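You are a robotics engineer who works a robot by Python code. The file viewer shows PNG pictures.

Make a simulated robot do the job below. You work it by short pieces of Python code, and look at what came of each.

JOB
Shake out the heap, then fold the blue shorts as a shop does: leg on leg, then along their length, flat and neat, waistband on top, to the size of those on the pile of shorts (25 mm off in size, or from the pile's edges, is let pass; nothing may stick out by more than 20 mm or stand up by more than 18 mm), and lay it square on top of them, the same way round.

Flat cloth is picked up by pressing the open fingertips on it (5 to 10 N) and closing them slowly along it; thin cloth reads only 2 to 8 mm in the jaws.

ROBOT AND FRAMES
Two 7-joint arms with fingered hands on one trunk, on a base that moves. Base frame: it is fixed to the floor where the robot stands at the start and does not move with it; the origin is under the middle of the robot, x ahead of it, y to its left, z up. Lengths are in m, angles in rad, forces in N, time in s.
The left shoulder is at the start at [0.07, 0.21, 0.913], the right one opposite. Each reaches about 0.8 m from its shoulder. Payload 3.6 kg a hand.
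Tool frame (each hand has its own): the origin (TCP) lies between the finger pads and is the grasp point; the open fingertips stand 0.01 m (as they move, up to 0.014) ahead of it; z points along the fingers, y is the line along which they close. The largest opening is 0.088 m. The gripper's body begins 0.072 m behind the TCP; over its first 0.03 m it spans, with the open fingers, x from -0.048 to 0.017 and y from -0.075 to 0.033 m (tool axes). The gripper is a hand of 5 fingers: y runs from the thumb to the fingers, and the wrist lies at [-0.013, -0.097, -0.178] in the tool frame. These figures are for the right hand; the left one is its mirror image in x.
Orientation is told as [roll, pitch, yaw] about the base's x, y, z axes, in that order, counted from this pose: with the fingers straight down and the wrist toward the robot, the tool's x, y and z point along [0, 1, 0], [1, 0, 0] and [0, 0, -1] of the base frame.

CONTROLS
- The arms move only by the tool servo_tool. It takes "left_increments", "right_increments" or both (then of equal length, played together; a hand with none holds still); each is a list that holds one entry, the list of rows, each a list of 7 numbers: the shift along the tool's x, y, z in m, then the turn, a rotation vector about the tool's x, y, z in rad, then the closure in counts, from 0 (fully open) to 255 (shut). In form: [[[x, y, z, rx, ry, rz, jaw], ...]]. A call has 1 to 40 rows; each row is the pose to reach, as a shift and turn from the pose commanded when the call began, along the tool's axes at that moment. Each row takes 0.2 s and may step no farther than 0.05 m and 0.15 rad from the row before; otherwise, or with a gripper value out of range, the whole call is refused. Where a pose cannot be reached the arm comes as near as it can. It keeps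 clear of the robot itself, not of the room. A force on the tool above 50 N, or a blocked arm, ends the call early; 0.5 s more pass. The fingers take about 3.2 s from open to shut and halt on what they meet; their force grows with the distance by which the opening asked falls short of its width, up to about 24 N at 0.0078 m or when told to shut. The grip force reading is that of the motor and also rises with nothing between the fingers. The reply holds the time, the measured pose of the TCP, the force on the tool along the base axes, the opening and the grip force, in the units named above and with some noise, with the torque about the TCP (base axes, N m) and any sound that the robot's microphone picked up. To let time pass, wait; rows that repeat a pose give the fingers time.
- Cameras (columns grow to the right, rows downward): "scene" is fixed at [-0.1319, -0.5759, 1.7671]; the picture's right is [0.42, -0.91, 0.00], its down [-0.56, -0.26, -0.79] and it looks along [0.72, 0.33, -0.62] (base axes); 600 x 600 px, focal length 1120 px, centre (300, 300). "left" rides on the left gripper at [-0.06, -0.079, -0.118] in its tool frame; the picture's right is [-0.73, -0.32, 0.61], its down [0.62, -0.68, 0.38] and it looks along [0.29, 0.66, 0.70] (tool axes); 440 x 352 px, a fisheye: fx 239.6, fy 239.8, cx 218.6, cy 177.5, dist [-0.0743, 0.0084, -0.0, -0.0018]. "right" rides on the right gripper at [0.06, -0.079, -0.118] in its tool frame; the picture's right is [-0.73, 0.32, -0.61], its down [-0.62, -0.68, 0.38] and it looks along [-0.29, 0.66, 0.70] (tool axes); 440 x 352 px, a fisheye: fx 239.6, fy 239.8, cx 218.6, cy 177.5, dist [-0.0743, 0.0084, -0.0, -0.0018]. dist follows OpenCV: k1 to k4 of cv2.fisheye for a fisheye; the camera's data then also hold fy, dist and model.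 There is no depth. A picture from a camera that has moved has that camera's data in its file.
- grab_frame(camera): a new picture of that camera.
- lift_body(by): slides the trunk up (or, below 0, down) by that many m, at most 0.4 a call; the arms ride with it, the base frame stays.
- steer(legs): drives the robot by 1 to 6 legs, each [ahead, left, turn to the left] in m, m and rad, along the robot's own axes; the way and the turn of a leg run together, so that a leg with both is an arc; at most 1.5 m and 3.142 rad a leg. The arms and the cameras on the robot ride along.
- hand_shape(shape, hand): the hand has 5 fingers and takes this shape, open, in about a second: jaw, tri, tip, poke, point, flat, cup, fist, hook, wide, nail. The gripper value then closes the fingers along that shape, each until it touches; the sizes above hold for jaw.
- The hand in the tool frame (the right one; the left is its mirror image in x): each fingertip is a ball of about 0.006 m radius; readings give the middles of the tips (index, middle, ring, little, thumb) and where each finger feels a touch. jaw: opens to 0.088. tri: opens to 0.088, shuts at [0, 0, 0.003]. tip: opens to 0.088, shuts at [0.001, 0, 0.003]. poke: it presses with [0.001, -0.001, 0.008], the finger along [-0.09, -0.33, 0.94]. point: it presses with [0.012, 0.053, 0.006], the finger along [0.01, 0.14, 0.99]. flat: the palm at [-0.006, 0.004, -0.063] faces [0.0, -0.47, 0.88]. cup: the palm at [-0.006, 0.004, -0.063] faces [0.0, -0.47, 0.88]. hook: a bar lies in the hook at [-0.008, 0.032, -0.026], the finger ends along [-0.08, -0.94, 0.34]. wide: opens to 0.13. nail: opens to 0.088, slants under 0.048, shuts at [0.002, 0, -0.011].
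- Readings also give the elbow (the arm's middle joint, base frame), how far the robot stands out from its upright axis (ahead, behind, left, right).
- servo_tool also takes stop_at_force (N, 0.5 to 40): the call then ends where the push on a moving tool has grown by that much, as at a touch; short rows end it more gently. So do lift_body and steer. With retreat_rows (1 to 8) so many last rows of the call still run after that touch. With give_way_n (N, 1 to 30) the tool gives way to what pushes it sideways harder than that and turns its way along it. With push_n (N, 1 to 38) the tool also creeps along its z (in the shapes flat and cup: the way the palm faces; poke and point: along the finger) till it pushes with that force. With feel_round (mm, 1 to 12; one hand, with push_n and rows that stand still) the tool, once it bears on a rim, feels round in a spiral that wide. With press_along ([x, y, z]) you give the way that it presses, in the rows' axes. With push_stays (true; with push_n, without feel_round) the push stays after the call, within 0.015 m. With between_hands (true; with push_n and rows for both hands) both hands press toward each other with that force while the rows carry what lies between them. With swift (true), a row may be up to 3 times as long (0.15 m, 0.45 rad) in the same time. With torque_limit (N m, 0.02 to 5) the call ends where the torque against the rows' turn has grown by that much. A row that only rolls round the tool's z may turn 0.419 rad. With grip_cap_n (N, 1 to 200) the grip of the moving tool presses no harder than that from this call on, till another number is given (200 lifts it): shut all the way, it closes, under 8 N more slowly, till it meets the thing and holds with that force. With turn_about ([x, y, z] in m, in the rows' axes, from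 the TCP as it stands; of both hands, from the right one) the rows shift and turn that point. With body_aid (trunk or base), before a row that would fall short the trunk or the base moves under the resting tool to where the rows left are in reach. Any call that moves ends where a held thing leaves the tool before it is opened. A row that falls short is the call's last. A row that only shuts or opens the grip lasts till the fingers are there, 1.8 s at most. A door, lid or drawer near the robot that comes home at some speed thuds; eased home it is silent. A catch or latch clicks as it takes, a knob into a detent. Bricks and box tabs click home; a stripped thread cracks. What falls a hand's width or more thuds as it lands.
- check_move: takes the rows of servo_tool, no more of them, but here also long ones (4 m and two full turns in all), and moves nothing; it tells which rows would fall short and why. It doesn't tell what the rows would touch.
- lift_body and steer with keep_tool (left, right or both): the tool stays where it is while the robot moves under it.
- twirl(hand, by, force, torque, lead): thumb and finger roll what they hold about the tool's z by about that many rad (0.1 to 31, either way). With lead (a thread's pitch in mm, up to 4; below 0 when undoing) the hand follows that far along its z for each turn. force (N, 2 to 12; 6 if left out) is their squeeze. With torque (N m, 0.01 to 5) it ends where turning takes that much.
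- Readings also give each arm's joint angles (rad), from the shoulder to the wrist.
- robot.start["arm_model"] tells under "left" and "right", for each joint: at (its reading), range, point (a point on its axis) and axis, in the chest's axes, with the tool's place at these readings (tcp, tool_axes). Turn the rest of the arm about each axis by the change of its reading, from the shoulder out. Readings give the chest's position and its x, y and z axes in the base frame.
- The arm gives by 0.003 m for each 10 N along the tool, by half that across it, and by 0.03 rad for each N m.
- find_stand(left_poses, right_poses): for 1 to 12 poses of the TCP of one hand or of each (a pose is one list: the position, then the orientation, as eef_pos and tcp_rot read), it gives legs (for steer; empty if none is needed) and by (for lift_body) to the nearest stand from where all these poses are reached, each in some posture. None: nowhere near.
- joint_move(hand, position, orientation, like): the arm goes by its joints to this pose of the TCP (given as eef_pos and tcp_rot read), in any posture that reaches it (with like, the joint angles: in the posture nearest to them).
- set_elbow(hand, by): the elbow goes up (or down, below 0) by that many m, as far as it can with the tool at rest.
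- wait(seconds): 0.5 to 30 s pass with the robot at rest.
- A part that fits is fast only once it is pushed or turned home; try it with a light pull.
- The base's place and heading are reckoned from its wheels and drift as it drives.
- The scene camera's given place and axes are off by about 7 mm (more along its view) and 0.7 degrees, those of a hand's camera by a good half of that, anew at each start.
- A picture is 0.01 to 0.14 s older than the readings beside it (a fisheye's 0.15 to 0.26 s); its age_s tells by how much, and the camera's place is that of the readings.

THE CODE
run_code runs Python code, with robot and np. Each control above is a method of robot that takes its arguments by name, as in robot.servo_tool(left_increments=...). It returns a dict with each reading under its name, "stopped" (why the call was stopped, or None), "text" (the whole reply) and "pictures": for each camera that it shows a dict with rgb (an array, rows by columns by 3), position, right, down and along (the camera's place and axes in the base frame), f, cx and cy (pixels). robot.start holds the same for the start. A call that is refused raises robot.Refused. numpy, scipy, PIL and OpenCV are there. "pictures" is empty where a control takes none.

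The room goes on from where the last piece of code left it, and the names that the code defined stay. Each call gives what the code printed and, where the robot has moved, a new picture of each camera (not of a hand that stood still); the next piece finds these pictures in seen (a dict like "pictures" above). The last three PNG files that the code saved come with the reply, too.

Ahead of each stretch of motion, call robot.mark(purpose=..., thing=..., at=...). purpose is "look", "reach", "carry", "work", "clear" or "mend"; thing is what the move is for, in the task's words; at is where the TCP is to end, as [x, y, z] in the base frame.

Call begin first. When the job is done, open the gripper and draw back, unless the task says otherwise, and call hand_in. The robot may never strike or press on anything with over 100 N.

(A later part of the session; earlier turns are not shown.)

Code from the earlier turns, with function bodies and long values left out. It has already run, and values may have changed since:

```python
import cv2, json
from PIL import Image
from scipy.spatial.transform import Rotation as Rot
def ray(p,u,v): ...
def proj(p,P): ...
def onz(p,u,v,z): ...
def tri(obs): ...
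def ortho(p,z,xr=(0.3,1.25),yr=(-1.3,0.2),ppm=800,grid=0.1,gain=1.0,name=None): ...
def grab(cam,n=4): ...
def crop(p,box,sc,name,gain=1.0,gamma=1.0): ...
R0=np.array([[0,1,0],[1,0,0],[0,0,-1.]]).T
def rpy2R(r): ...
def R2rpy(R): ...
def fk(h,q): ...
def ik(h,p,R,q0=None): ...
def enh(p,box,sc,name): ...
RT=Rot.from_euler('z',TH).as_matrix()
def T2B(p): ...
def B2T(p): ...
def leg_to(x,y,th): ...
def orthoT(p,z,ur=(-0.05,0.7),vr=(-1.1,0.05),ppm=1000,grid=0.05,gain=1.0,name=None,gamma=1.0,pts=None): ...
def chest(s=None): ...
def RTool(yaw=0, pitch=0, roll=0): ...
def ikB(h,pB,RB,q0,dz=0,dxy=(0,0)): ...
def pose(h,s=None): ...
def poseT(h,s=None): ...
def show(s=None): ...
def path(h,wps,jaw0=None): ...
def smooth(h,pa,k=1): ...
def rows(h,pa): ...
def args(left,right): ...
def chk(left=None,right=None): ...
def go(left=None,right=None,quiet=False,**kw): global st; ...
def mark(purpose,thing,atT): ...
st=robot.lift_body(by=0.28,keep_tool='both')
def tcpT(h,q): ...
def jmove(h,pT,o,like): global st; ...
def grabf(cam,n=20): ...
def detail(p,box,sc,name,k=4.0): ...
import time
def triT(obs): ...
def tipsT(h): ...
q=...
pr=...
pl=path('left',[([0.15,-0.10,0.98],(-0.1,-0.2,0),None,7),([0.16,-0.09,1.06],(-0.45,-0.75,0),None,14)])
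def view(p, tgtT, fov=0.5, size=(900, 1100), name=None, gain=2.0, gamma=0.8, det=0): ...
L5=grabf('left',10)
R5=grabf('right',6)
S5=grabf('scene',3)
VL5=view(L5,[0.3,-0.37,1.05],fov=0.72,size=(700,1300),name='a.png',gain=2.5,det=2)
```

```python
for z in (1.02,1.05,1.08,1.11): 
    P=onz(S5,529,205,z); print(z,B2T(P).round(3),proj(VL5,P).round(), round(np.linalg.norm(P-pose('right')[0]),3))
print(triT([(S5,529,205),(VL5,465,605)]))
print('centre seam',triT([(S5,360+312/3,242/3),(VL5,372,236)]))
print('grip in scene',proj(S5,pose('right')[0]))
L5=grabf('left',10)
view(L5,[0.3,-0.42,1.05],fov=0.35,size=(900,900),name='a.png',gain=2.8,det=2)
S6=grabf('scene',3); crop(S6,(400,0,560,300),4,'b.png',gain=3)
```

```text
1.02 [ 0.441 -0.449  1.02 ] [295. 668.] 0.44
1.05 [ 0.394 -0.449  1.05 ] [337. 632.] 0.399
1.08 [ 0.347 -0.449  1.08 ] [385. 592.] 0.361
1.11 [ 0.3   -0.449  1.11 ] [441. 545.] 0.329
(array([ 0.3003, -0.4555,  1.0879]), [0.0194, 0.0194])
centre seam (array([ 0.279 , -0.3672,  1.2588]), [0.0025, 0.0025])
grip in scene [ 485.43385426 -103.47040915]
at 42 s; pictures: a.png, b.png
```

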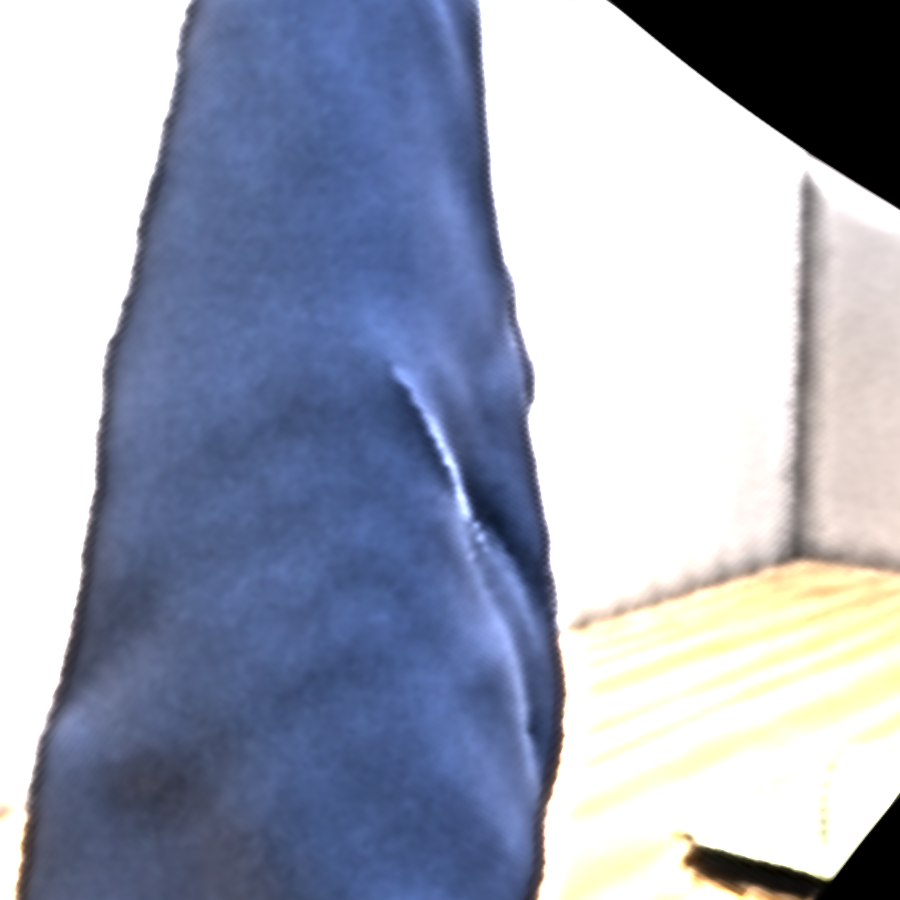

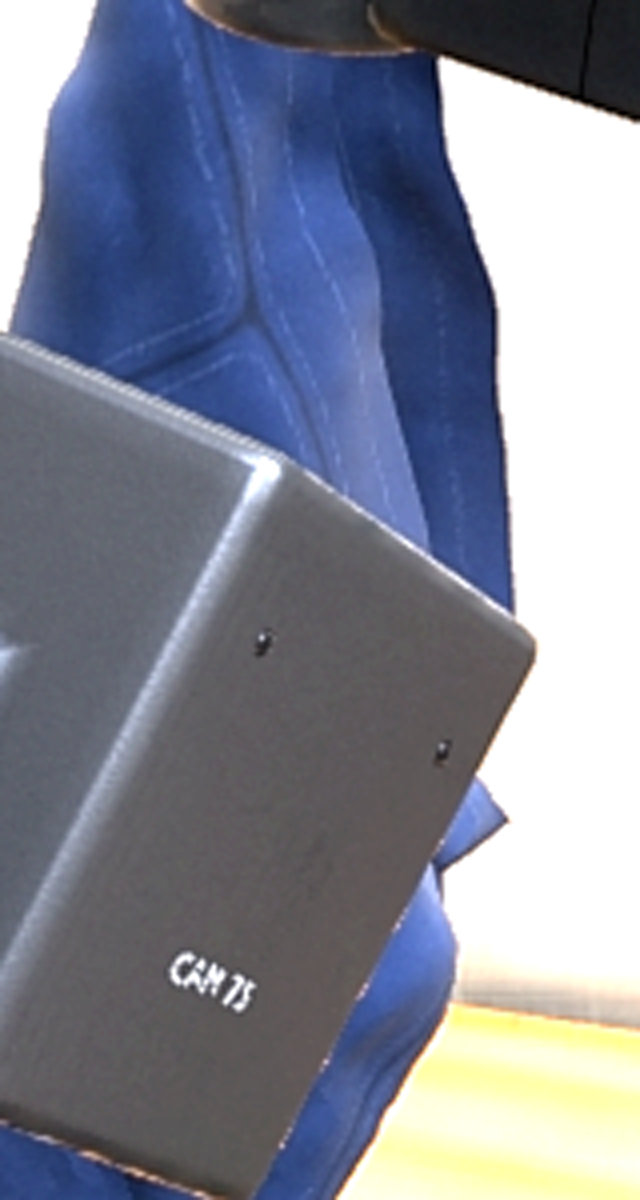

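```python
def Rhand(az,el,sup,h):
    # hand axis azimuth/elevation (table frame), supination angle
    s=sup if h=='right' else -sup
    base=Rot.from_euler('y',-(np.pi/2-0.649)).as_matrix()@R0   # hand axis along +u, palm down
    return RT@Rot.from_euler('z',az).as_matrix()@Rot.from_euler('y',-el).as_matrix()@Rot.from_euler('x',s).as_matrix()@base
print((RT.T@Rhand(0,0,np.pi/2,'left')).round(2))
print((RT.T@Rhand(0,0,np.pi/2,'right')).round(2))
for P in ([0.30,-0.42,1.47],[0.25,-0.45,1.47],[0.25,-0.52,1.47]):
  for el in (0,0.3):
    for az in (-0.5,-0.7,-0.9,-1.1):
        q,e=ikB('right',T2B(P),Rhand(az,el,0,'right'),st['right_joint angles']); print(P,el,az,round(e,3),q.round(2),tcpT('right',q)[1].round(2))
for P in ([0.22,-0.42,1.12],[0.18,-0.45,1.12],[0.22,-0.35,1.12]):
    for az in (0,0.3,0.6):
        q,e=ikB('left',T2B(P),Rhand(az,0,np.pi/2,'left'),[0,0.3,-0.5,2,0,0,0]); print('L',P,az,round(e,3),q.round(2),tcpT('left',q)[1].round(2))
```

```text
[[ 0.   0.6  0.8]
 [ 0.   0.8 -0.6]
 [-1.   0.  -0. ]]
[[ 0.   0.6  0.8]
 [ 0.  -0.8  0.6]
 [ 1.   0.  -0. ]]
[0.3, -0.42, 1.47] 0 -0.5 0.0 [ 2.68  0.04 -2.18  1.27  1.19 -1.38  1.53] [-0.07 -0.55  1.46]
[0.3, -0.42, 1.47] 0 -0.7 0.0 [ 2.73 -0.22 -2.48  1.06  1.5  -1.38  1.51] [-0.09 -0.48  1.45]
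[0.3, -0.42, 1.47] 0 -0.9 0.033 [ 2.73 -0.24 -2.54  1.03  1.54 -1.38  1.51] [-0.09 -0.47  1.45]
[0.3, -0.42, 1.47] 0 -1.1 0.073 [ 2.73 -0.23 -2.54  1.04  1.52 -1.38  1.52] [-0.09 -0.48  1.45]
[0.3, -0.42, 1.47] 0.3 -0.5 0.0 [ 2.74 -0.01 -2.35  1.47  0.95 -1.38  1.83] [-0.09 -0.54  1.47]
[0.3, -0.42, 1.47] 0.3 -0.7 0.005 [ 2.77 -0.22 -2.54  1.3   1.21 -1.38  1.79] [-0.1  -0.48  1.46]
[0.3, -0.42, 1.47] 0.3 -0.9 0.04 [ 2.75 -0.23 -2.54  1.2   1.27 -1.38  1.66] [-0.09 -0.48  1.46]
[0.3, -0.42, 1.47] 0.3 -1.1 0.077 [ 2.72 -0.24 -2.54  1.13  1.28 -1.38  1.55] [-0.08 -0.48  1.45]
[0.25, -0.45, 1.47] 0 -0.5 0.0 [ 2.86  0.14 -2.24  1.54  1.26 -1.38  1.61] [-0.12 -0.59  1.48]
[0.25, -0.45, 1.47] 0 -0.7 0.0 [ 2.92 -0.11 -2.47  1.38  1.51 -1.38  1.61] [-0.14 -0.51  1.48]
[0.25, -0.45, 1.47] 0 -0.9 0.029 [ 2.93 -0.17 -2.54  1.34  1.59 -1.38  1.61] [-0.14 -0.5   1.48]
[0.25, -0.45, 1.47] 0 -1.1 0.069 [ 2.94 -0.16 -2.54  1.35  1.59 -1.38  1.61] [-0.14 -0.5   1.48]
[0.25, -0.45, 1.47] 0.3 -0.5 0.0 [ 2.93  0.06 -2.4   1.73  1.01 -1.38  1.92] [-0.14 -0.56  1.49]
[0.25, -0.45, 1.47] 0.3 -0.7 0.01 [ 2.94 -0.15 -2.54  1.55  1.24 -1.38  1.86] [-0.14 -0.5   1.48]
[0.25, -0.45, 1.47] 0.3 -0.9 0.04 [ 2.94 -0.16 -2.54  1.48  1.32 -1.38  1.74] [-0.14 -0.5   1.48]
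[0.25, -0.45, 1.47] 0.3 -1.1 0.076 [ 2.94 -0.17 -2.54  1.44  1.36 -1.38  1.65] [-0.14 -0.5   1.48]
[0.25, -0.52, 1.47] 0 -0.5 0.0 [ 2.86  0.36 -2.23  1.67  1.13 -1.38  1.56] [-0.13 -0.65  1.47]
[0.25, -0.52, 1.47] 0 -0.7 0.0 [ 2.94  0.11 -2.45  1.54  1.35 -1.38  1.63] [-0.14 -0.58  1.49]
[0.25, -0.52, 1.47] 0 -0.9 0.024 [ 2.94  0.01 -2.54  1.45  1.46 -1.38  1.61] [-0.14 -0.55  1.49]
[0.25, -0.52, 1.47] 0 -1.1 0.064 [ 2.93  0.02 -2.54  1.43  1.47 -1.38  1.59] [-0.14 -0.55  1.49]
[0.25, -0.52, 1.47] 0.3 -0.5 0.0 [ 2.93  0.29 -2.41  1.85  0.85 -1.38  1.88] [-0.14 -0.63  1.48]
[0.25, -0.52, 1.47] 0.3 -0.7 0.014 [ 2.94  0.08 -2.54  1.69  1.06 -1.38  1.86] [-0.14 -0.57  1.49]
[0.25, -0.52, 1.47] 0.3 -0.9 0.041 [ 2.94  0.04 -2.54  1.59  1.17 -1.38  1.74] [-0.14 -0.56  1.49]
[0.25, -0.52, 1.47] 0.3 -1.1 0.075 [ 2.94  0.03 -2.54  1.54  1.23 -1.38  1.64] [-0.14 -0.56  1.49]
L [0.22, -0.42, 1.12] 0 0.0 [ 0.12 -0.37 -0.67  2.06 -0.96 -0.91  2.01] [-0.17 -0.27  0.92]
L [0.22, -0.42, 1.12] 0.3 0.0 [ 0.27 -0.37 -0.82  1.87  1.82  1.26 -0.8 ] [-0.13 -0.28  0.93]
L [0.22, -0.42, 1.12] 0.6 0.03 [ 0.32 -0.37 -0.85  1.73  1.62  1.38 -0.65] [-0.12 -0.28  0.93]
L [0.18, -0.45, 1.12] 0 0.0 [ 0.07 -0.37 -0.83  2.07 -1.11 -0.99  2.1 ] [-0.19 -0.28  0.92]
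L [0.18, -0.45, 1.12] 0.3 0.002 [ 0.26 -0.37 -0.97  1.87  1.76  1.38 -0.77] [-0.14 -0.28  0.93]
L [0.18, -0.45, 1.12] 0.6 0.044 [ 0.22 -0.37 -0.96  1.78  1.55  1.38 -0.64] [-0.15 -0.28  0.93]
L [0.22, -0.35, 1.12] 0 0.0 [ 0.03 -0.37 -0.49  2.23 -0.7  -0.83  1.73] [-0.19 -0.27  0.91]
L [0.22, -0.35, 1.12] 0.3 0.0 [ 0.11 -0.37 -0.65  2.09  1.89  1.04 -0.99] [-0.17 -0.27  0.92]
L [0.22, -0.35, 1.12] 0.6 0.003 [ 0.26 -0.37 -0.75  1.87  1.62  1.38 -0.76] [-0.13 -0.28  0.93]
at 42 s; pictures: none, as the robot has not moved
```

```python
print(tcpT('right',st['right_joint angles']))
for P in ([0.30,-0.42,1.47],[0.25,-0.45,1.47]):
  for el in (0.3,0.7):
    for az in (-0.5,-0.9,-1.3):
        q,e=ikB('right',T2B(P),Rhand(az,el,0,'right'),[1.2,0.1,-0.3,1.6,1.2,-1.0,-0.8]); print(P,el,az,round(e,3),q.round(2),tcpT('right',q)[1].round(2))
for sup in (0.0,0.5,1.0):
    pr=path('right',[([0.28,-0.43,1.47],Rhand(-0.6,0.05,sup,'right'),None,10)])
    chk(right=pr)
```

```text
(array([ 0.29871499, -0.36834316,  1.43129052]), array([-0.05540227, -0.64838865,  1.43585899]))
[0.3, -0.42, 1.47] 0.3 -0.5 0.0 [ 1.43 -0.34 -0.37  1.47 -0.95 -1.38  0.4 ] [ 0.06 -0.45  1.18]
[0.3, -0.42, 1.47] 0.3 -0.9 0.03 [ 1.46 -0.37 -0.41  1.22 -1.32 -1.38  0.54] [ 0.06 -0.44  1.19]
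[0.3, -0.42, 1.47] 0.3 -1.3 0.072 [ 1.45 -0.37 -0.4   1.06 -1.62 -1.38  0.59] [ 0.06 -0.44  1.19]
[0.3, -0.42, 1.47] 0.7 -0.5 0.0 [ 1.3  -0.1  -0.6   1.59 -1.06 -1.15  0.67] [ 0.07 -0.52  1.14]
[0.3, -0.42, 1.47] 0.7 -0.9 0.0 [ 1.43 -0.2  -0.69  1.24 -1.36 -1.38  0.71] [ 0.07 -0.48  1.17]
[0.3, -0.42, 1.47] 0.7 -1.3 0.019 [ 1.46 -0.37 -0.47  0.91 -1.84 -1.38  0.72] [ 0.06 -0.44  1.19]
[0.25, -0.45, 1.47] 0.3 -0.5 0.007 [ 1.33 -0.37 -0.31  1.74 -0.97 -1.38  0.18] [ 0.05 -0.44  1.15]
[0.25, -0.45, 1.47] 0.3 -0.9 0.028 [ 1.35 -0.37 -0.39  1.51 -1.36 -1.38  0.35] [ 0.05 -0.44  1.16]
[0.25, -0.45, 1.47] 0.3 -1.3 0.059 [ 1.36 -0.37 -0.38  1.31 -1.7  -1.38  0.42] [ 0.05 -0.44  1.16]
[0.25, -0.45, 1.47] 0.7 -0.5 0.0 [ 1.2  -0.11 -0.52  1.85 -1.02 -1.15  0.44] [ 0.07 -0.52  1.11]
[0.25, -0.45, 1.47] 0.7 -0.9 0.0 [ 1.33 -0.14 -0.66  1.56 -1.34 -1.38  0.5 ] [ 0.07 -0.51  1.14]
[0.25, -0.45, 1.47] 0.7 -1.3 0.0 [ 1.36 -0.37 -0.45  1.17 -1.89 -1.38  0.55] [ 0.05 -0.44  1.16]
every row is in reach
right fingertips at the last pose, as now bent (base frame): [[0.867, -0.358, 1.473], [0.86, -0.378, 1.474], [0.85, -0.389, 1.473], [0.839, -0.397, 1.479], [0.859, -0.367, 1.472]]
every row is in reach
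right fingertips at the last pose, as now bent (base frame): [[0.866, -0.361, 1.479], [0.86, -0.379, 1.47], [0.852, -0.388, 1.461], [0.839, -0.398, 1.461], [0.858, -0.368, 1.473]]
every row is in reach
right fingertips at the last pose, as now bent (base frame): [[0.863, -0.365, 1.482], [0.861, -0.378, 1.465], [0.855, -0.382, 1.452], [0.844, -0.39, 1.445], [0.858, -0.369, 1.472]]
at 42 s; pictures: scene
```

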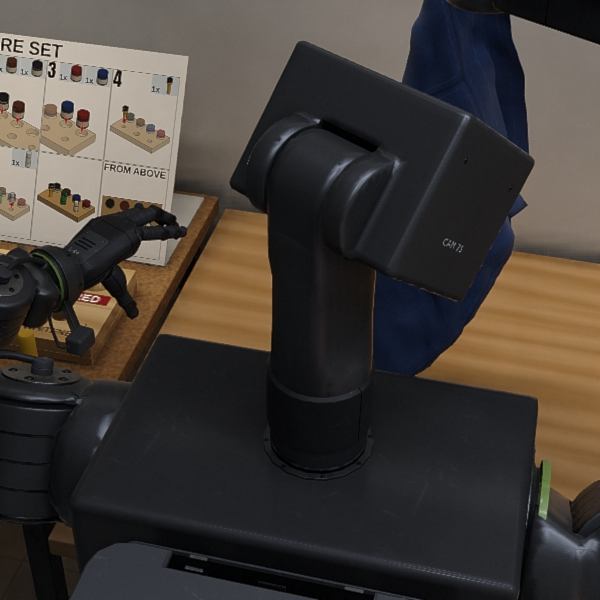

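```python
mark('work','turn the hanging shorts toward the left hand',[0.29,-0.44,1.46])
pr=path('right',[([0.29,-0.44,1.46],Rhand(-0.65,0.05,0.4,'right'),None,10)])
go(right=smooth('right',pr,2))
ims=[]
for i in range(5):
    p=grab('left',1); ims.append(view(p,[0.29,-0.44,1.08],fov=0.62,size=(360,800),gain=2.8,det=1)['rgb']); time.sleep(0.5)
Image.fromarray(np.hstack(ims)).save('a.png')
S6=grabf('scene',1); crop(S6,(400,0,600,400),3,'b.png',gain=3)
```

```text
t 44.9 stopped None
left T [ 0.1598 -0.0902  1.0593] ypr [-0.448 -0.75  -0.005] F [ 0.9  0.2 -2.8] open 0.0877 gf 0.0 q [1.051, 1.723, -1.374, 2.386, -0.552, -0.253, 1.995]
right T [ 0.2896 -0.4413  1.46  ] ypr [-1.157 -0.876  0.648] F [-0.5  1.5 -3.1] open 0.0011 gf 24.1 q [2.798, -0.04, -2.389, 1.396, 1.293, -1.415, 2.084]
  > right joints allow a turn about the tool's z of: [0.175, -1.396]
at 48 s; pictures: scene, right, a.png, b.png
```

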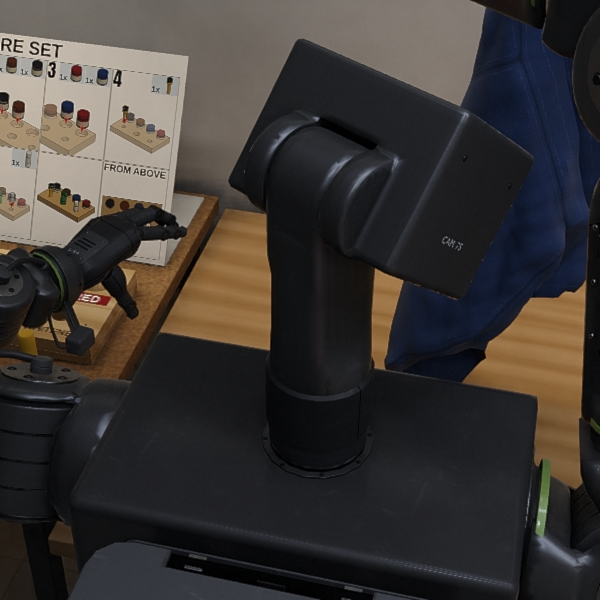

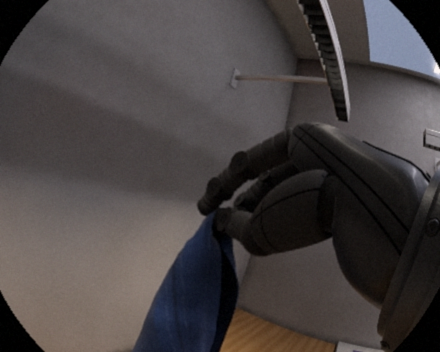

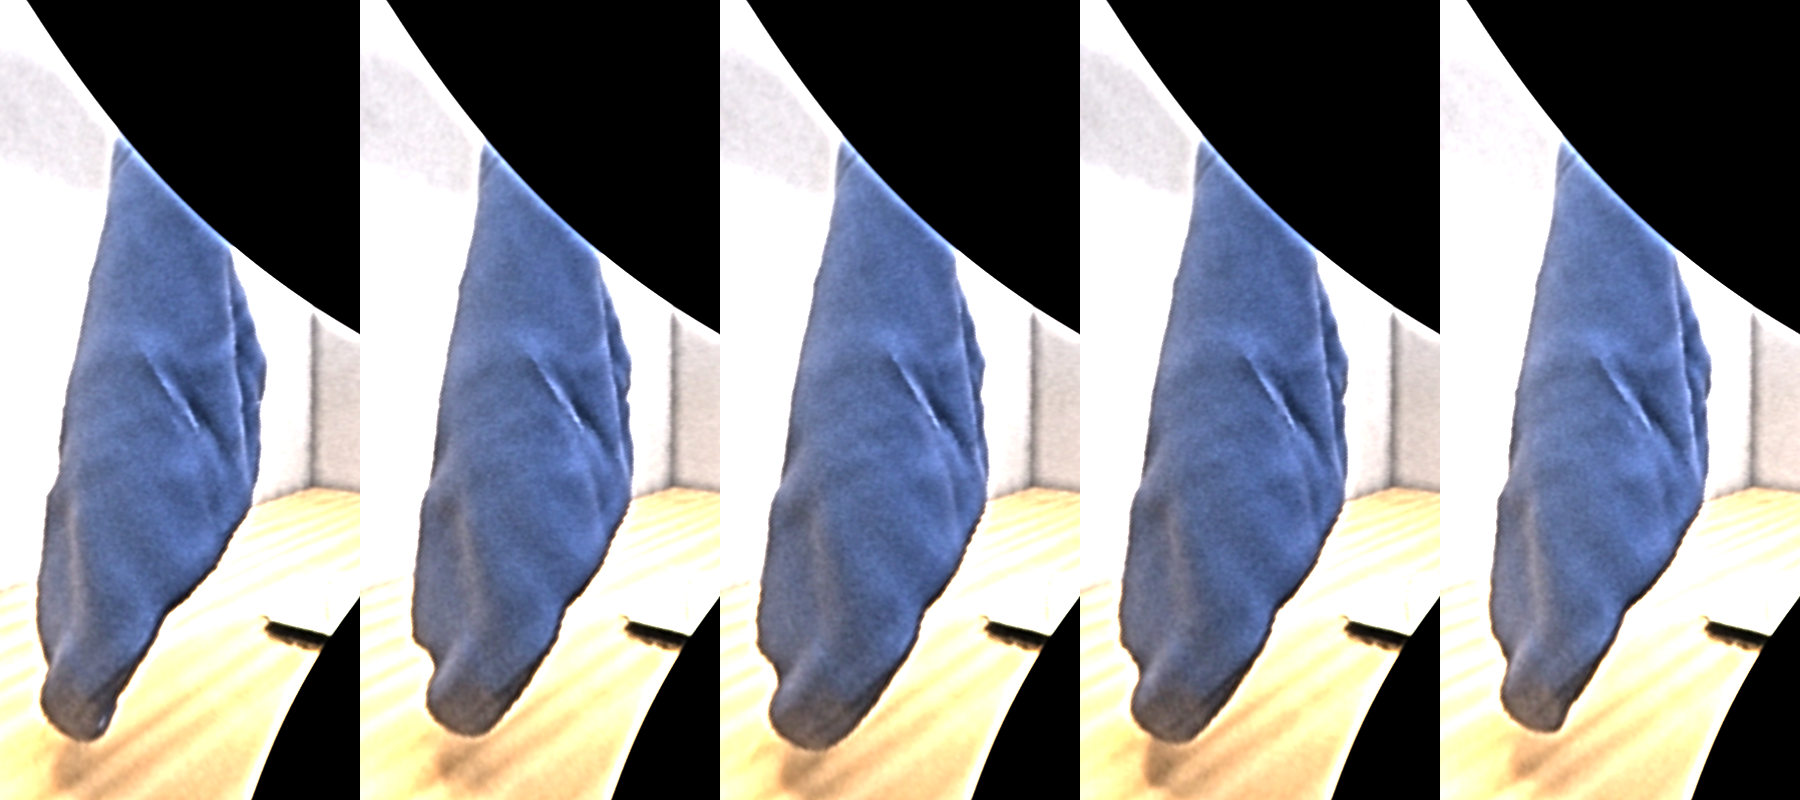

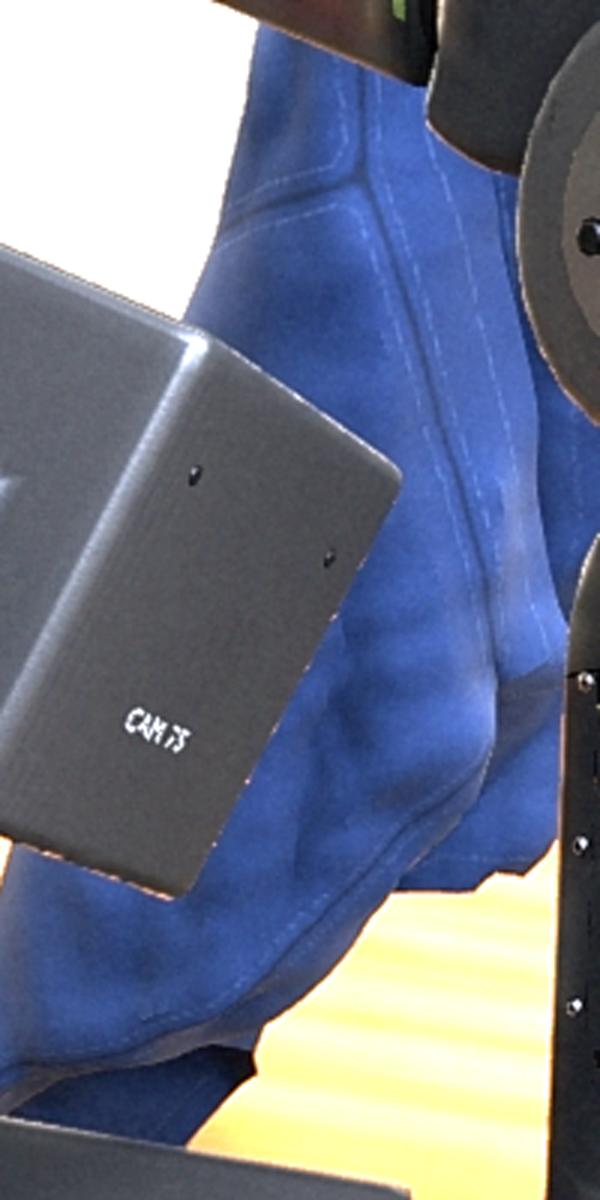

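```python
pr=path('right',[([0.32,-0.52,1.38],Rhand(-0.55,-0.1,0.3,'right'),None,4),([0.30,-0.47,1.15],(-0.1,-0.55,0),None,7),([0.14,-0.17,0.86],(0.45,-0.3,0),None,12),([0.10,-0.09,0.815],(0.55,-0.25,0),None,4)])
pr=smooth('right',pr,2)
pl=smooth('left',path('left',[([0.13,0.10,1.01],(-0.35,-0.1,0),None,10)]),2)
r=chk(left=pl,right=pr)
if r['text'].startswith('every'):
    mark('work','trail the blue shorts out on the table',[0.10,-0.09,0.815])
    go(left=pl,right=pr)
    L6=grab('left',4); R6=grab('right',4)
    orthoT(L6,0.795,ur=(-0.02,0.6),vr=(-0.75,0.05),ppm=1400,gain=1.8,name='a.png')
    crop(R6,(0,0,440,352),2.5,'b.png',gain=2.2)
```

```text
every row is in reach
left fingertips at the last pose, as now bent (base frame): [[0.659, 0.112, 1.014], [0.662, 0.126, 1.014], [0.664, 0.139, 1.017], [0.663, 0.153, 1.033], [0.563, 0.132, 1.006]]
right fingertips at the last pose, as now bent (base frame): [[0.612, -0.051, 0.817], [0.628, -0.065, 0.816], [0.634, -0.079, 0.818], [0.641, -0.089, 0.828], [0.617, -0.061, 0.819]]
t 54.5 stopped None
left T [0.1293 0.0991 1.0116] ypr [-0.351 -0.096  0.005] F [0.6 0.3 0. ] open 0.0877 gf 0.1 q [0.01, 2.185, -0.618, 1.932, -0.075, 0.302, 1.881]
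right T [ 0.0984 -0.0874  0.8174] ypr [ 0.548 -0.251  0.002] F [ 0.2 -0.7 -0.1] open 0.0007 gf 24.0 q [0.958, -0.267, -1.773, 1.351, 0.098, -1.175, 1.431]
  > left joints allow a turn about the tool's z of: [1.571, -3.142]
  > right joints allow a turn about the tool's z of: [0.175, -1.047]
at 55 s; pictures: scene, right, left, a.png, b.png
```

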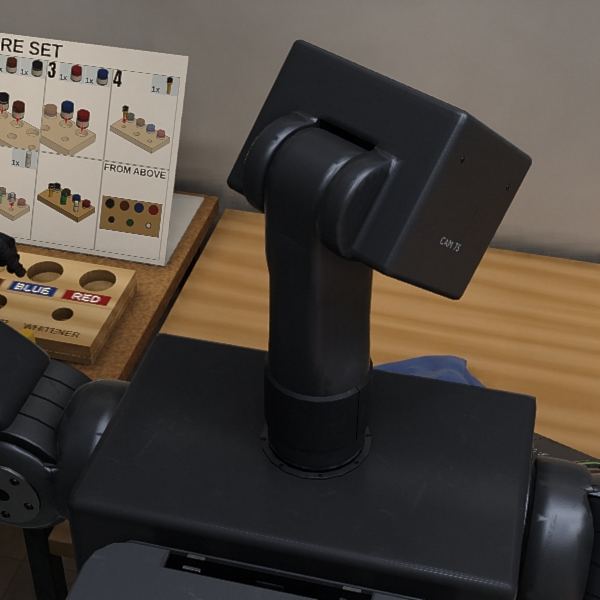

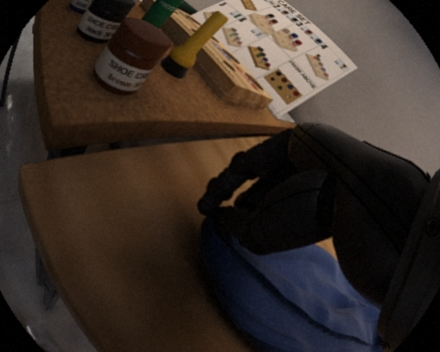

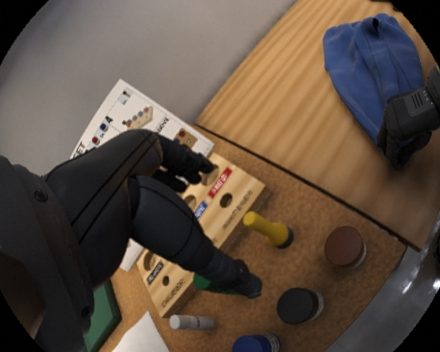

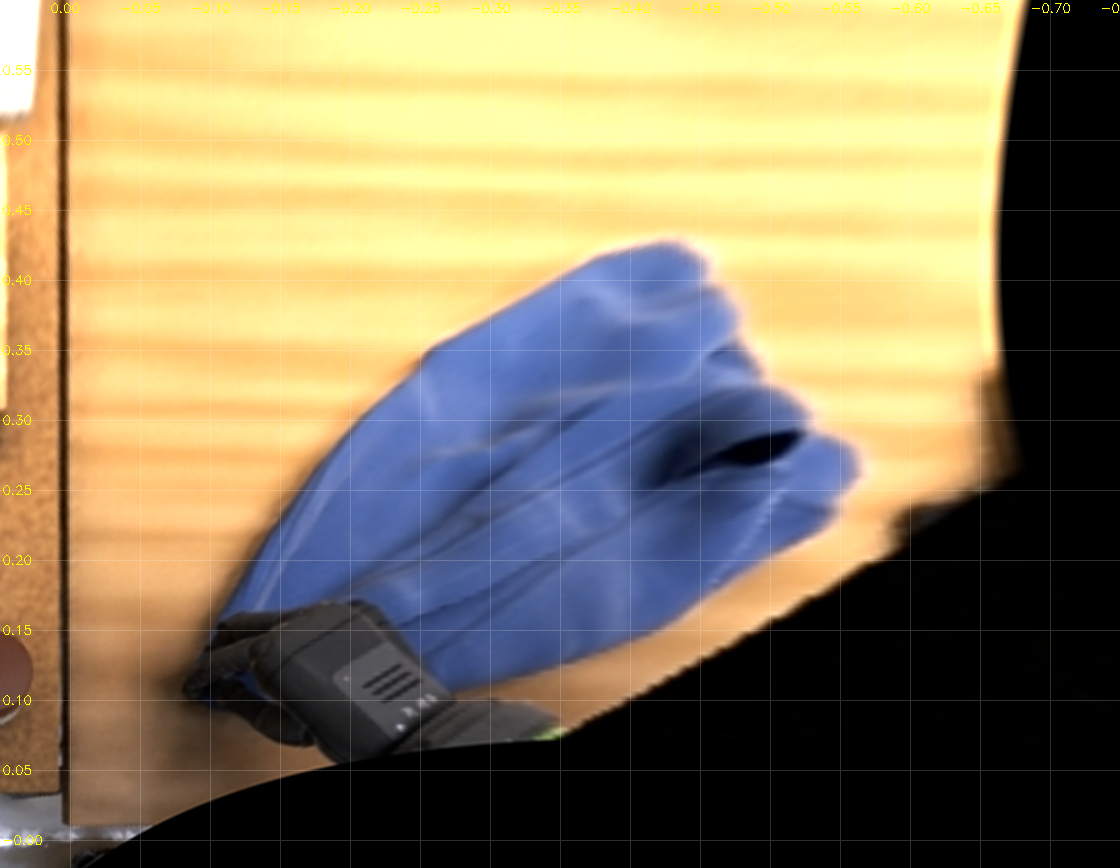

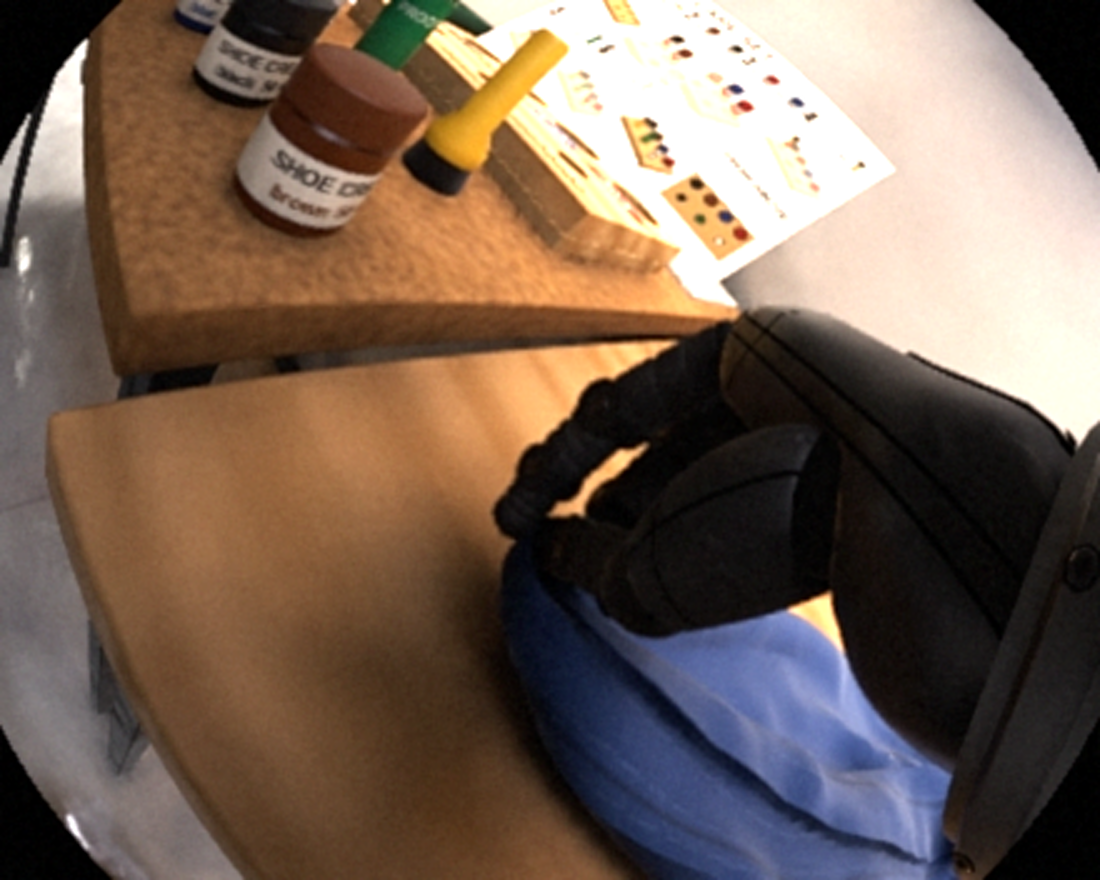

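```python
mark('clear','blue shorts',[0.10,-0.10,0.86])
go(right=path('right',[(None,None,140,1),([0.098,-0.085,0.83],None,140,1),([0.10,-0.10,0.87],None,120,1)]),quiet=True)
mark('reach','waistband corners of the blue shorts',[0.15,-0.47,0.95])
pr=smooth('right',path('right',[([0.11,-0.20,0.92],(0.4,-0.2,0),80,4),([0.15,-0.47,0.95],(0.0,-0.05,0),0,8)]),2)
pl=smooth('left',path('left',[([0.13,0.10,1.01],None,None,3),([0.10,-0.10,0.95],(-0.15,-0.05,0),None,9)]),2)
go(left=pl,right=pr)
L7=grabf('left',8); R7=grabf('right',8)
orthoT(L7,0.795,ur=(0.0,0.48),vr=(-0.65,-0.02),ppm=1800,gain=1.8,name='a.png')
orthoT(R7,0.795,ur=(0.0,0.48),vr=(-0.65,-0.02),ppm=1800,gain=2.0,name='b.png')
```

```text
t 60.1 stopped None
left T [ 0.1012 -0.1003  0.9506] ypr [-0.146 -0.051 -0.004] F [ 0.6 -0.2  0.7] open 0.0877 gf 0.1 q [-0.541, 2.353, -0.054, 2.491, 0.197, -0.621, 2.103]
right T [ 0.1518 -0.4697  0.9495] ypr [ 0.004 -0.051  0.   ] F [-0.1  0.   0.2] open 0.0807 gf 0.1 q [1.951, 0.646, -2.257, 2.32, 0.728, -1.183, 1.944]
  > left joints allow a turn about the tool's z of: [3.316, -0.175]
  > right joints allow a turn about the tool's z of: [1.745, -0.873]
at 60 s; pictures: scene, right, left, a.png, b.png
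```

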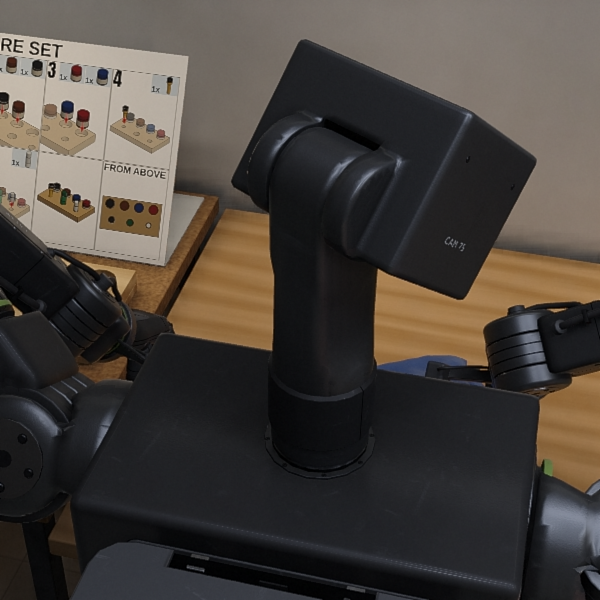

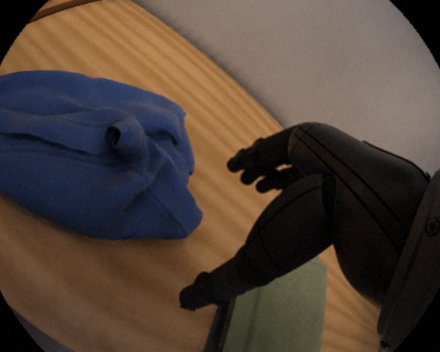

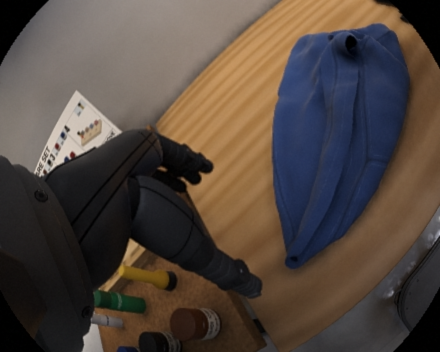

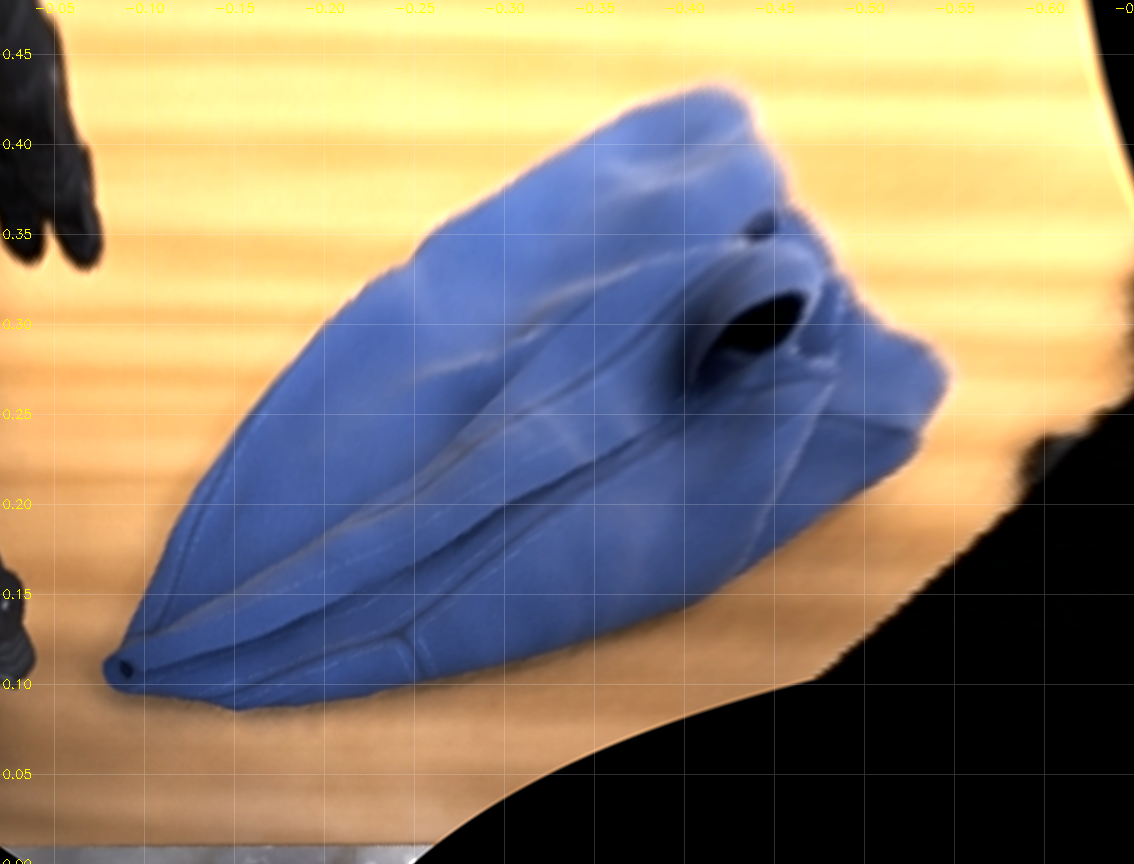

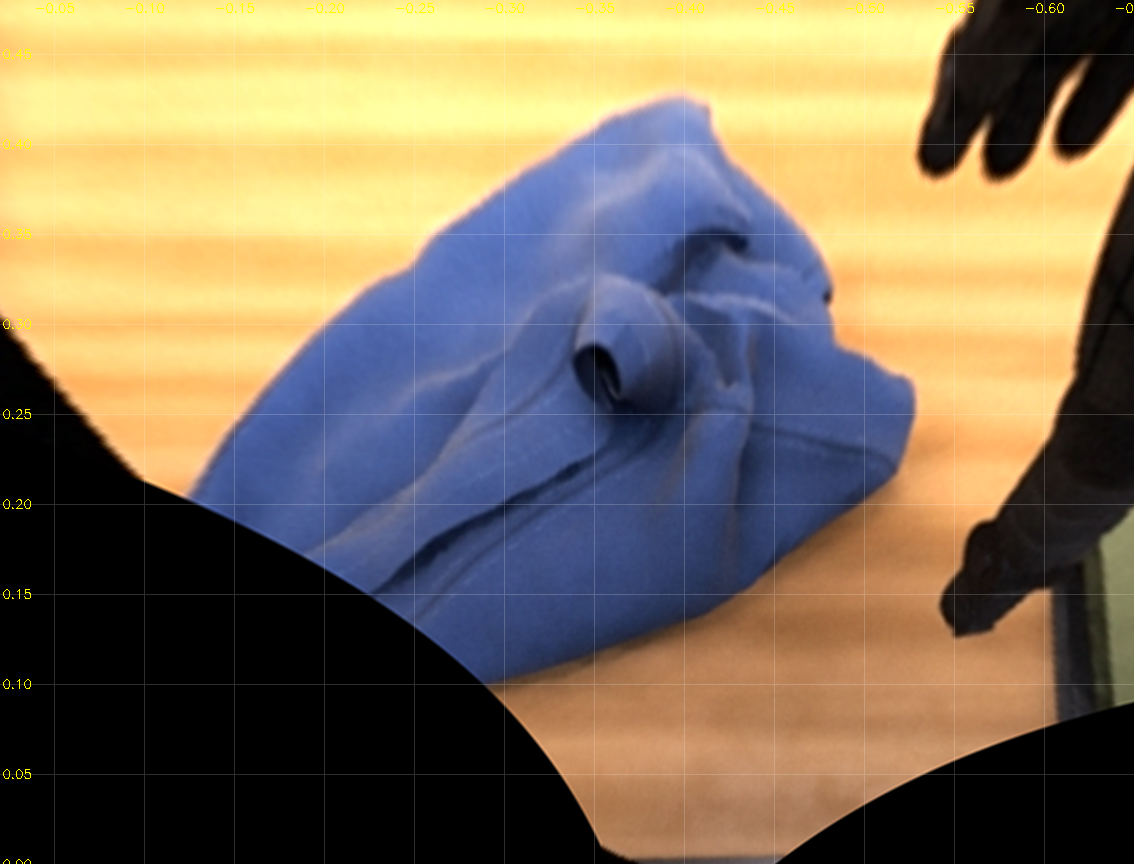

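```python
VL=view(L7,[0.26,-0.38,0.83],fov=0.2,size=(800,800),name='a.png',gain=2.2,det=2)
VR=view(R7,[0.26,-0.38,0.83],fov=0.3,size=(800,800),name='b.png',gain=2.5,det=2)
VA=view(L7,[0.11,-0.11,0.80],fov=0.25,size=(800,800),name='c.png',gain=2.2,det=2)
```

```text
at 60 s; pictures: a.png, b.png, c.png
```

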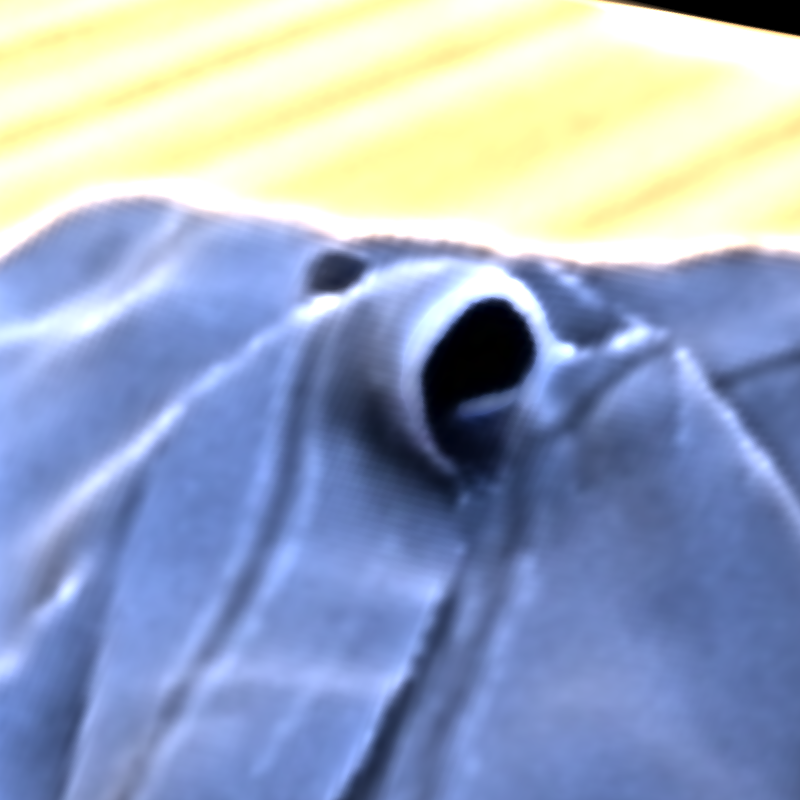

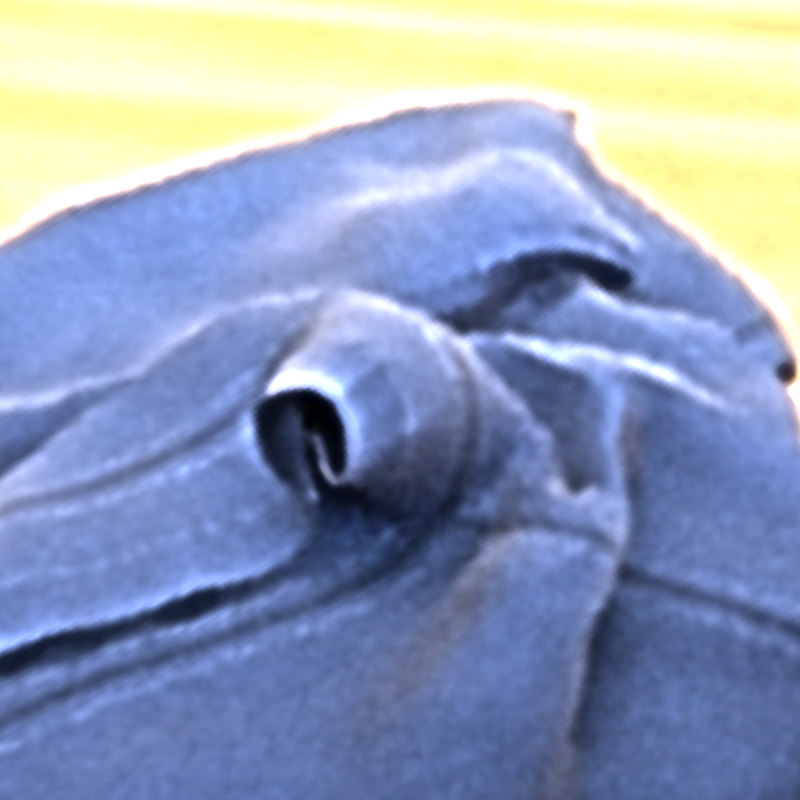

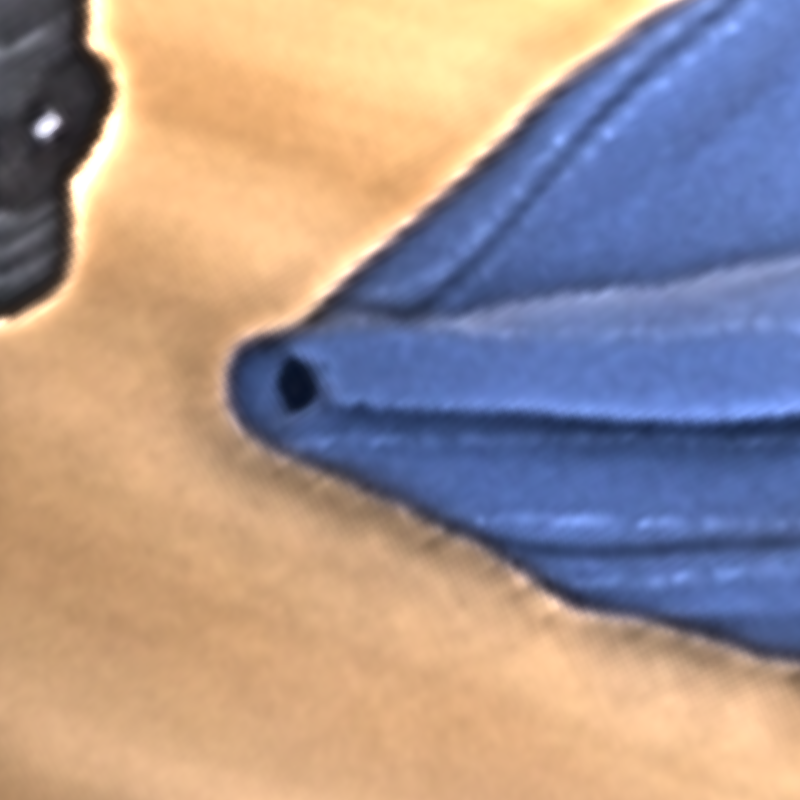

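```python
print('loop top',triT([(VL,492,292),(VR,305,385)]))
print('loop foot',triT([(VL,465,485),(VR,315,500)]))
print('loop right',triT([(VL,538,360),(VR,345,455)]))
print('loop left',triT([(VL,420,385),(VR,255,425)]))
print('seam/groove',triT([(VL,545,435),(VR,460,520)]))
print('seam ridge',triT([(VL,672,342),(VR,618,548)]))
print('seam 2',triT([(VL,720,385),(VR,625,575)]))
print('A tip',triT([(VA,297,385),(L6,0,0)]) if 0 else '')
for z in (0.79,0.80,0.81):
    print(z,[B2T(onz(VA,*p,z))[:2].round(3) for p in ((230,385),(297,385),(425,312),(340,305),(500,545))])
```

```text
loop top (array([ 0.2217, -0.3678,  0.8783]), [0.0004, 0.0004])
loop foot (array([ 0.2266, -0.3664,  0.8329]), [0.0001, 0.0001])
loop right (array([ 0.2175, -0.3757,  0.8626]), [0.0002, 0.0002])
loop left (array([ 0.2263, -0.3553,  0.8601]), [0.0017, 0.0017])
seam/groove (array([ 0.2331, -0.3977,  0.8253]), [0.0013, 0.0013])
seam ridge (array([ 0.2267, -0.4317,  0.835 ]), [0.0032, 0.0032])
seam 2 (array([ 0.2189, -0.4346,  0.8298]), [0.0007, 0.0007])
A tip 
0.79 [array([ 0.106, -0.077]), array([ 0.11 , -0.089]), array([ 0.133, -0.107]), array([ 0.129, -0.091]), array([ 0.093, -0.135])]
0.8 [array([ 0.102, -0.08 ]), array([ 0.106, -0.091]), array([ 0.128, -0.108]), array([ 0.124, -0.093]), array([ 0.09 , -0.136])]
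0.81 [array([ 0.099, -0.082]), array([ 0.103, -0.093]), array([ 0.124, -0.11 ]), array([ 0.12 , -0.095]), array([ 0.087, -0.136])]
at 60 s; pictures: none, as the robot has not moved
```

```python
mark('reach','waistband corners of the blue shorts',[0.231,-0.385,0.825])
pr=smooth('right',path('right',[([0.231,-0.387,0.90],(0.0,0,0),95,5),([0.231,-0.386,0.828],None,95,5)]),1)
pl=smooth('left',path('left',[([0.113,-0.103,0.87],(-0.1,0,0),100,5),([0.113,-0.103,0.803],None,100,5)]),1)
r=chk(left=pl,right=pr)
if r['text'].startswith('every'):
    go(left=pl,right=pr); print(tipsT('left'),tipsT('right'))
    L8=grab('left',4); R8=grab('right',4)
    crop(R8,(60,80,320,340),3.5,'a.png',gain=2.5); crop(L8,(120,80,380,340),3.5,'b.png',gain=2.2)
```

```text
left hand would fall short: row 10 (row 10: joint 1, 2 at its end (1 is at the shoulder); short by 0.014 m and 0.0 rad; another posture of the arm reaches the last pose; with body_aid the robot looks for a place from which the rows are in reach)
left fingertips at the last pose, as now bent (base frame): [[0.683, -0.077, 0.801], [0.683, -0.063, 0.8], [0.681, -0.049, 0.803], [0.678, -0.036, 0.819], [0.584, -0.081, 0.801]]
right fingertips at the last pose, as now bent (base frame): [[0.85, -0.317, 0.827], [0.852, -0.332, 0.826], [0.857, -0.345, 0.828], [0.855, -0.359, 0.844], [0.753, -0.341, 0.828]]
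at 60 s; pictures: scene
```

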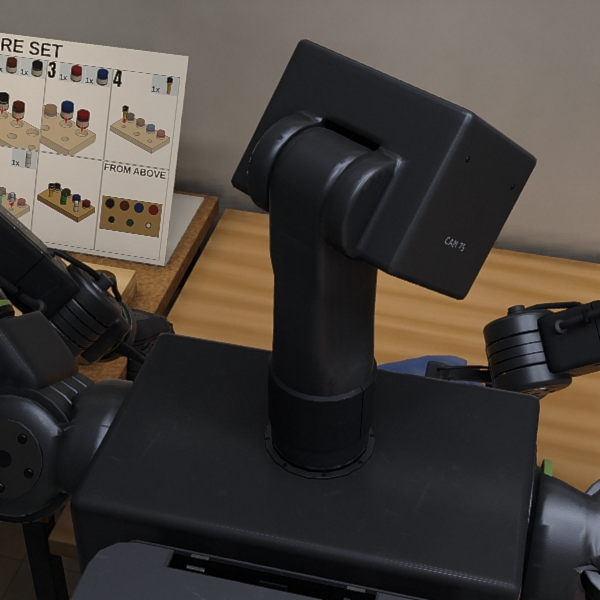

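```python
qc=np.array(st['left_joint angles']); q,e=ikB('left',T2B([0.113,-0.103,0.87]),RTool(-0.1),[0.0,0.8,-0.4,2.2,0.4,-1.2,0.7]); print(q.round(2),e)
for a in np.linspace(0,1,6): print([x.round(2) for x in tcpT('left',qc+(q-qc)*a)])
```

```text
[-0.04  0.96 -0.29  2.32  0.51 -1.25  0.68] 4.916893564596252e-07
[array([ 0.1 , -0.1 ,  0.95]), array([-0.09,  0.07,  1.36])]
[array([ 0.12, -0.06,  0.96]), array([-0.14,  0.12,  1.31])]
[array([ 0.12, -0.03,  0.95]), array([-0.18,  0.15,  1.24])]
[array([ 0.12, -0.02,  0.92]), array([-0.21,  0.16,  1.16])]
[array([ 0.12, -0.05,  0.89]), array([-0.22,  0.14,  1.08])]
[array([ 0.11, -0.1 ,  0.87]), array([-0.21,  0.1 ,  1.01])]
at 60 s; pictures: none, as the robot has not moved
```

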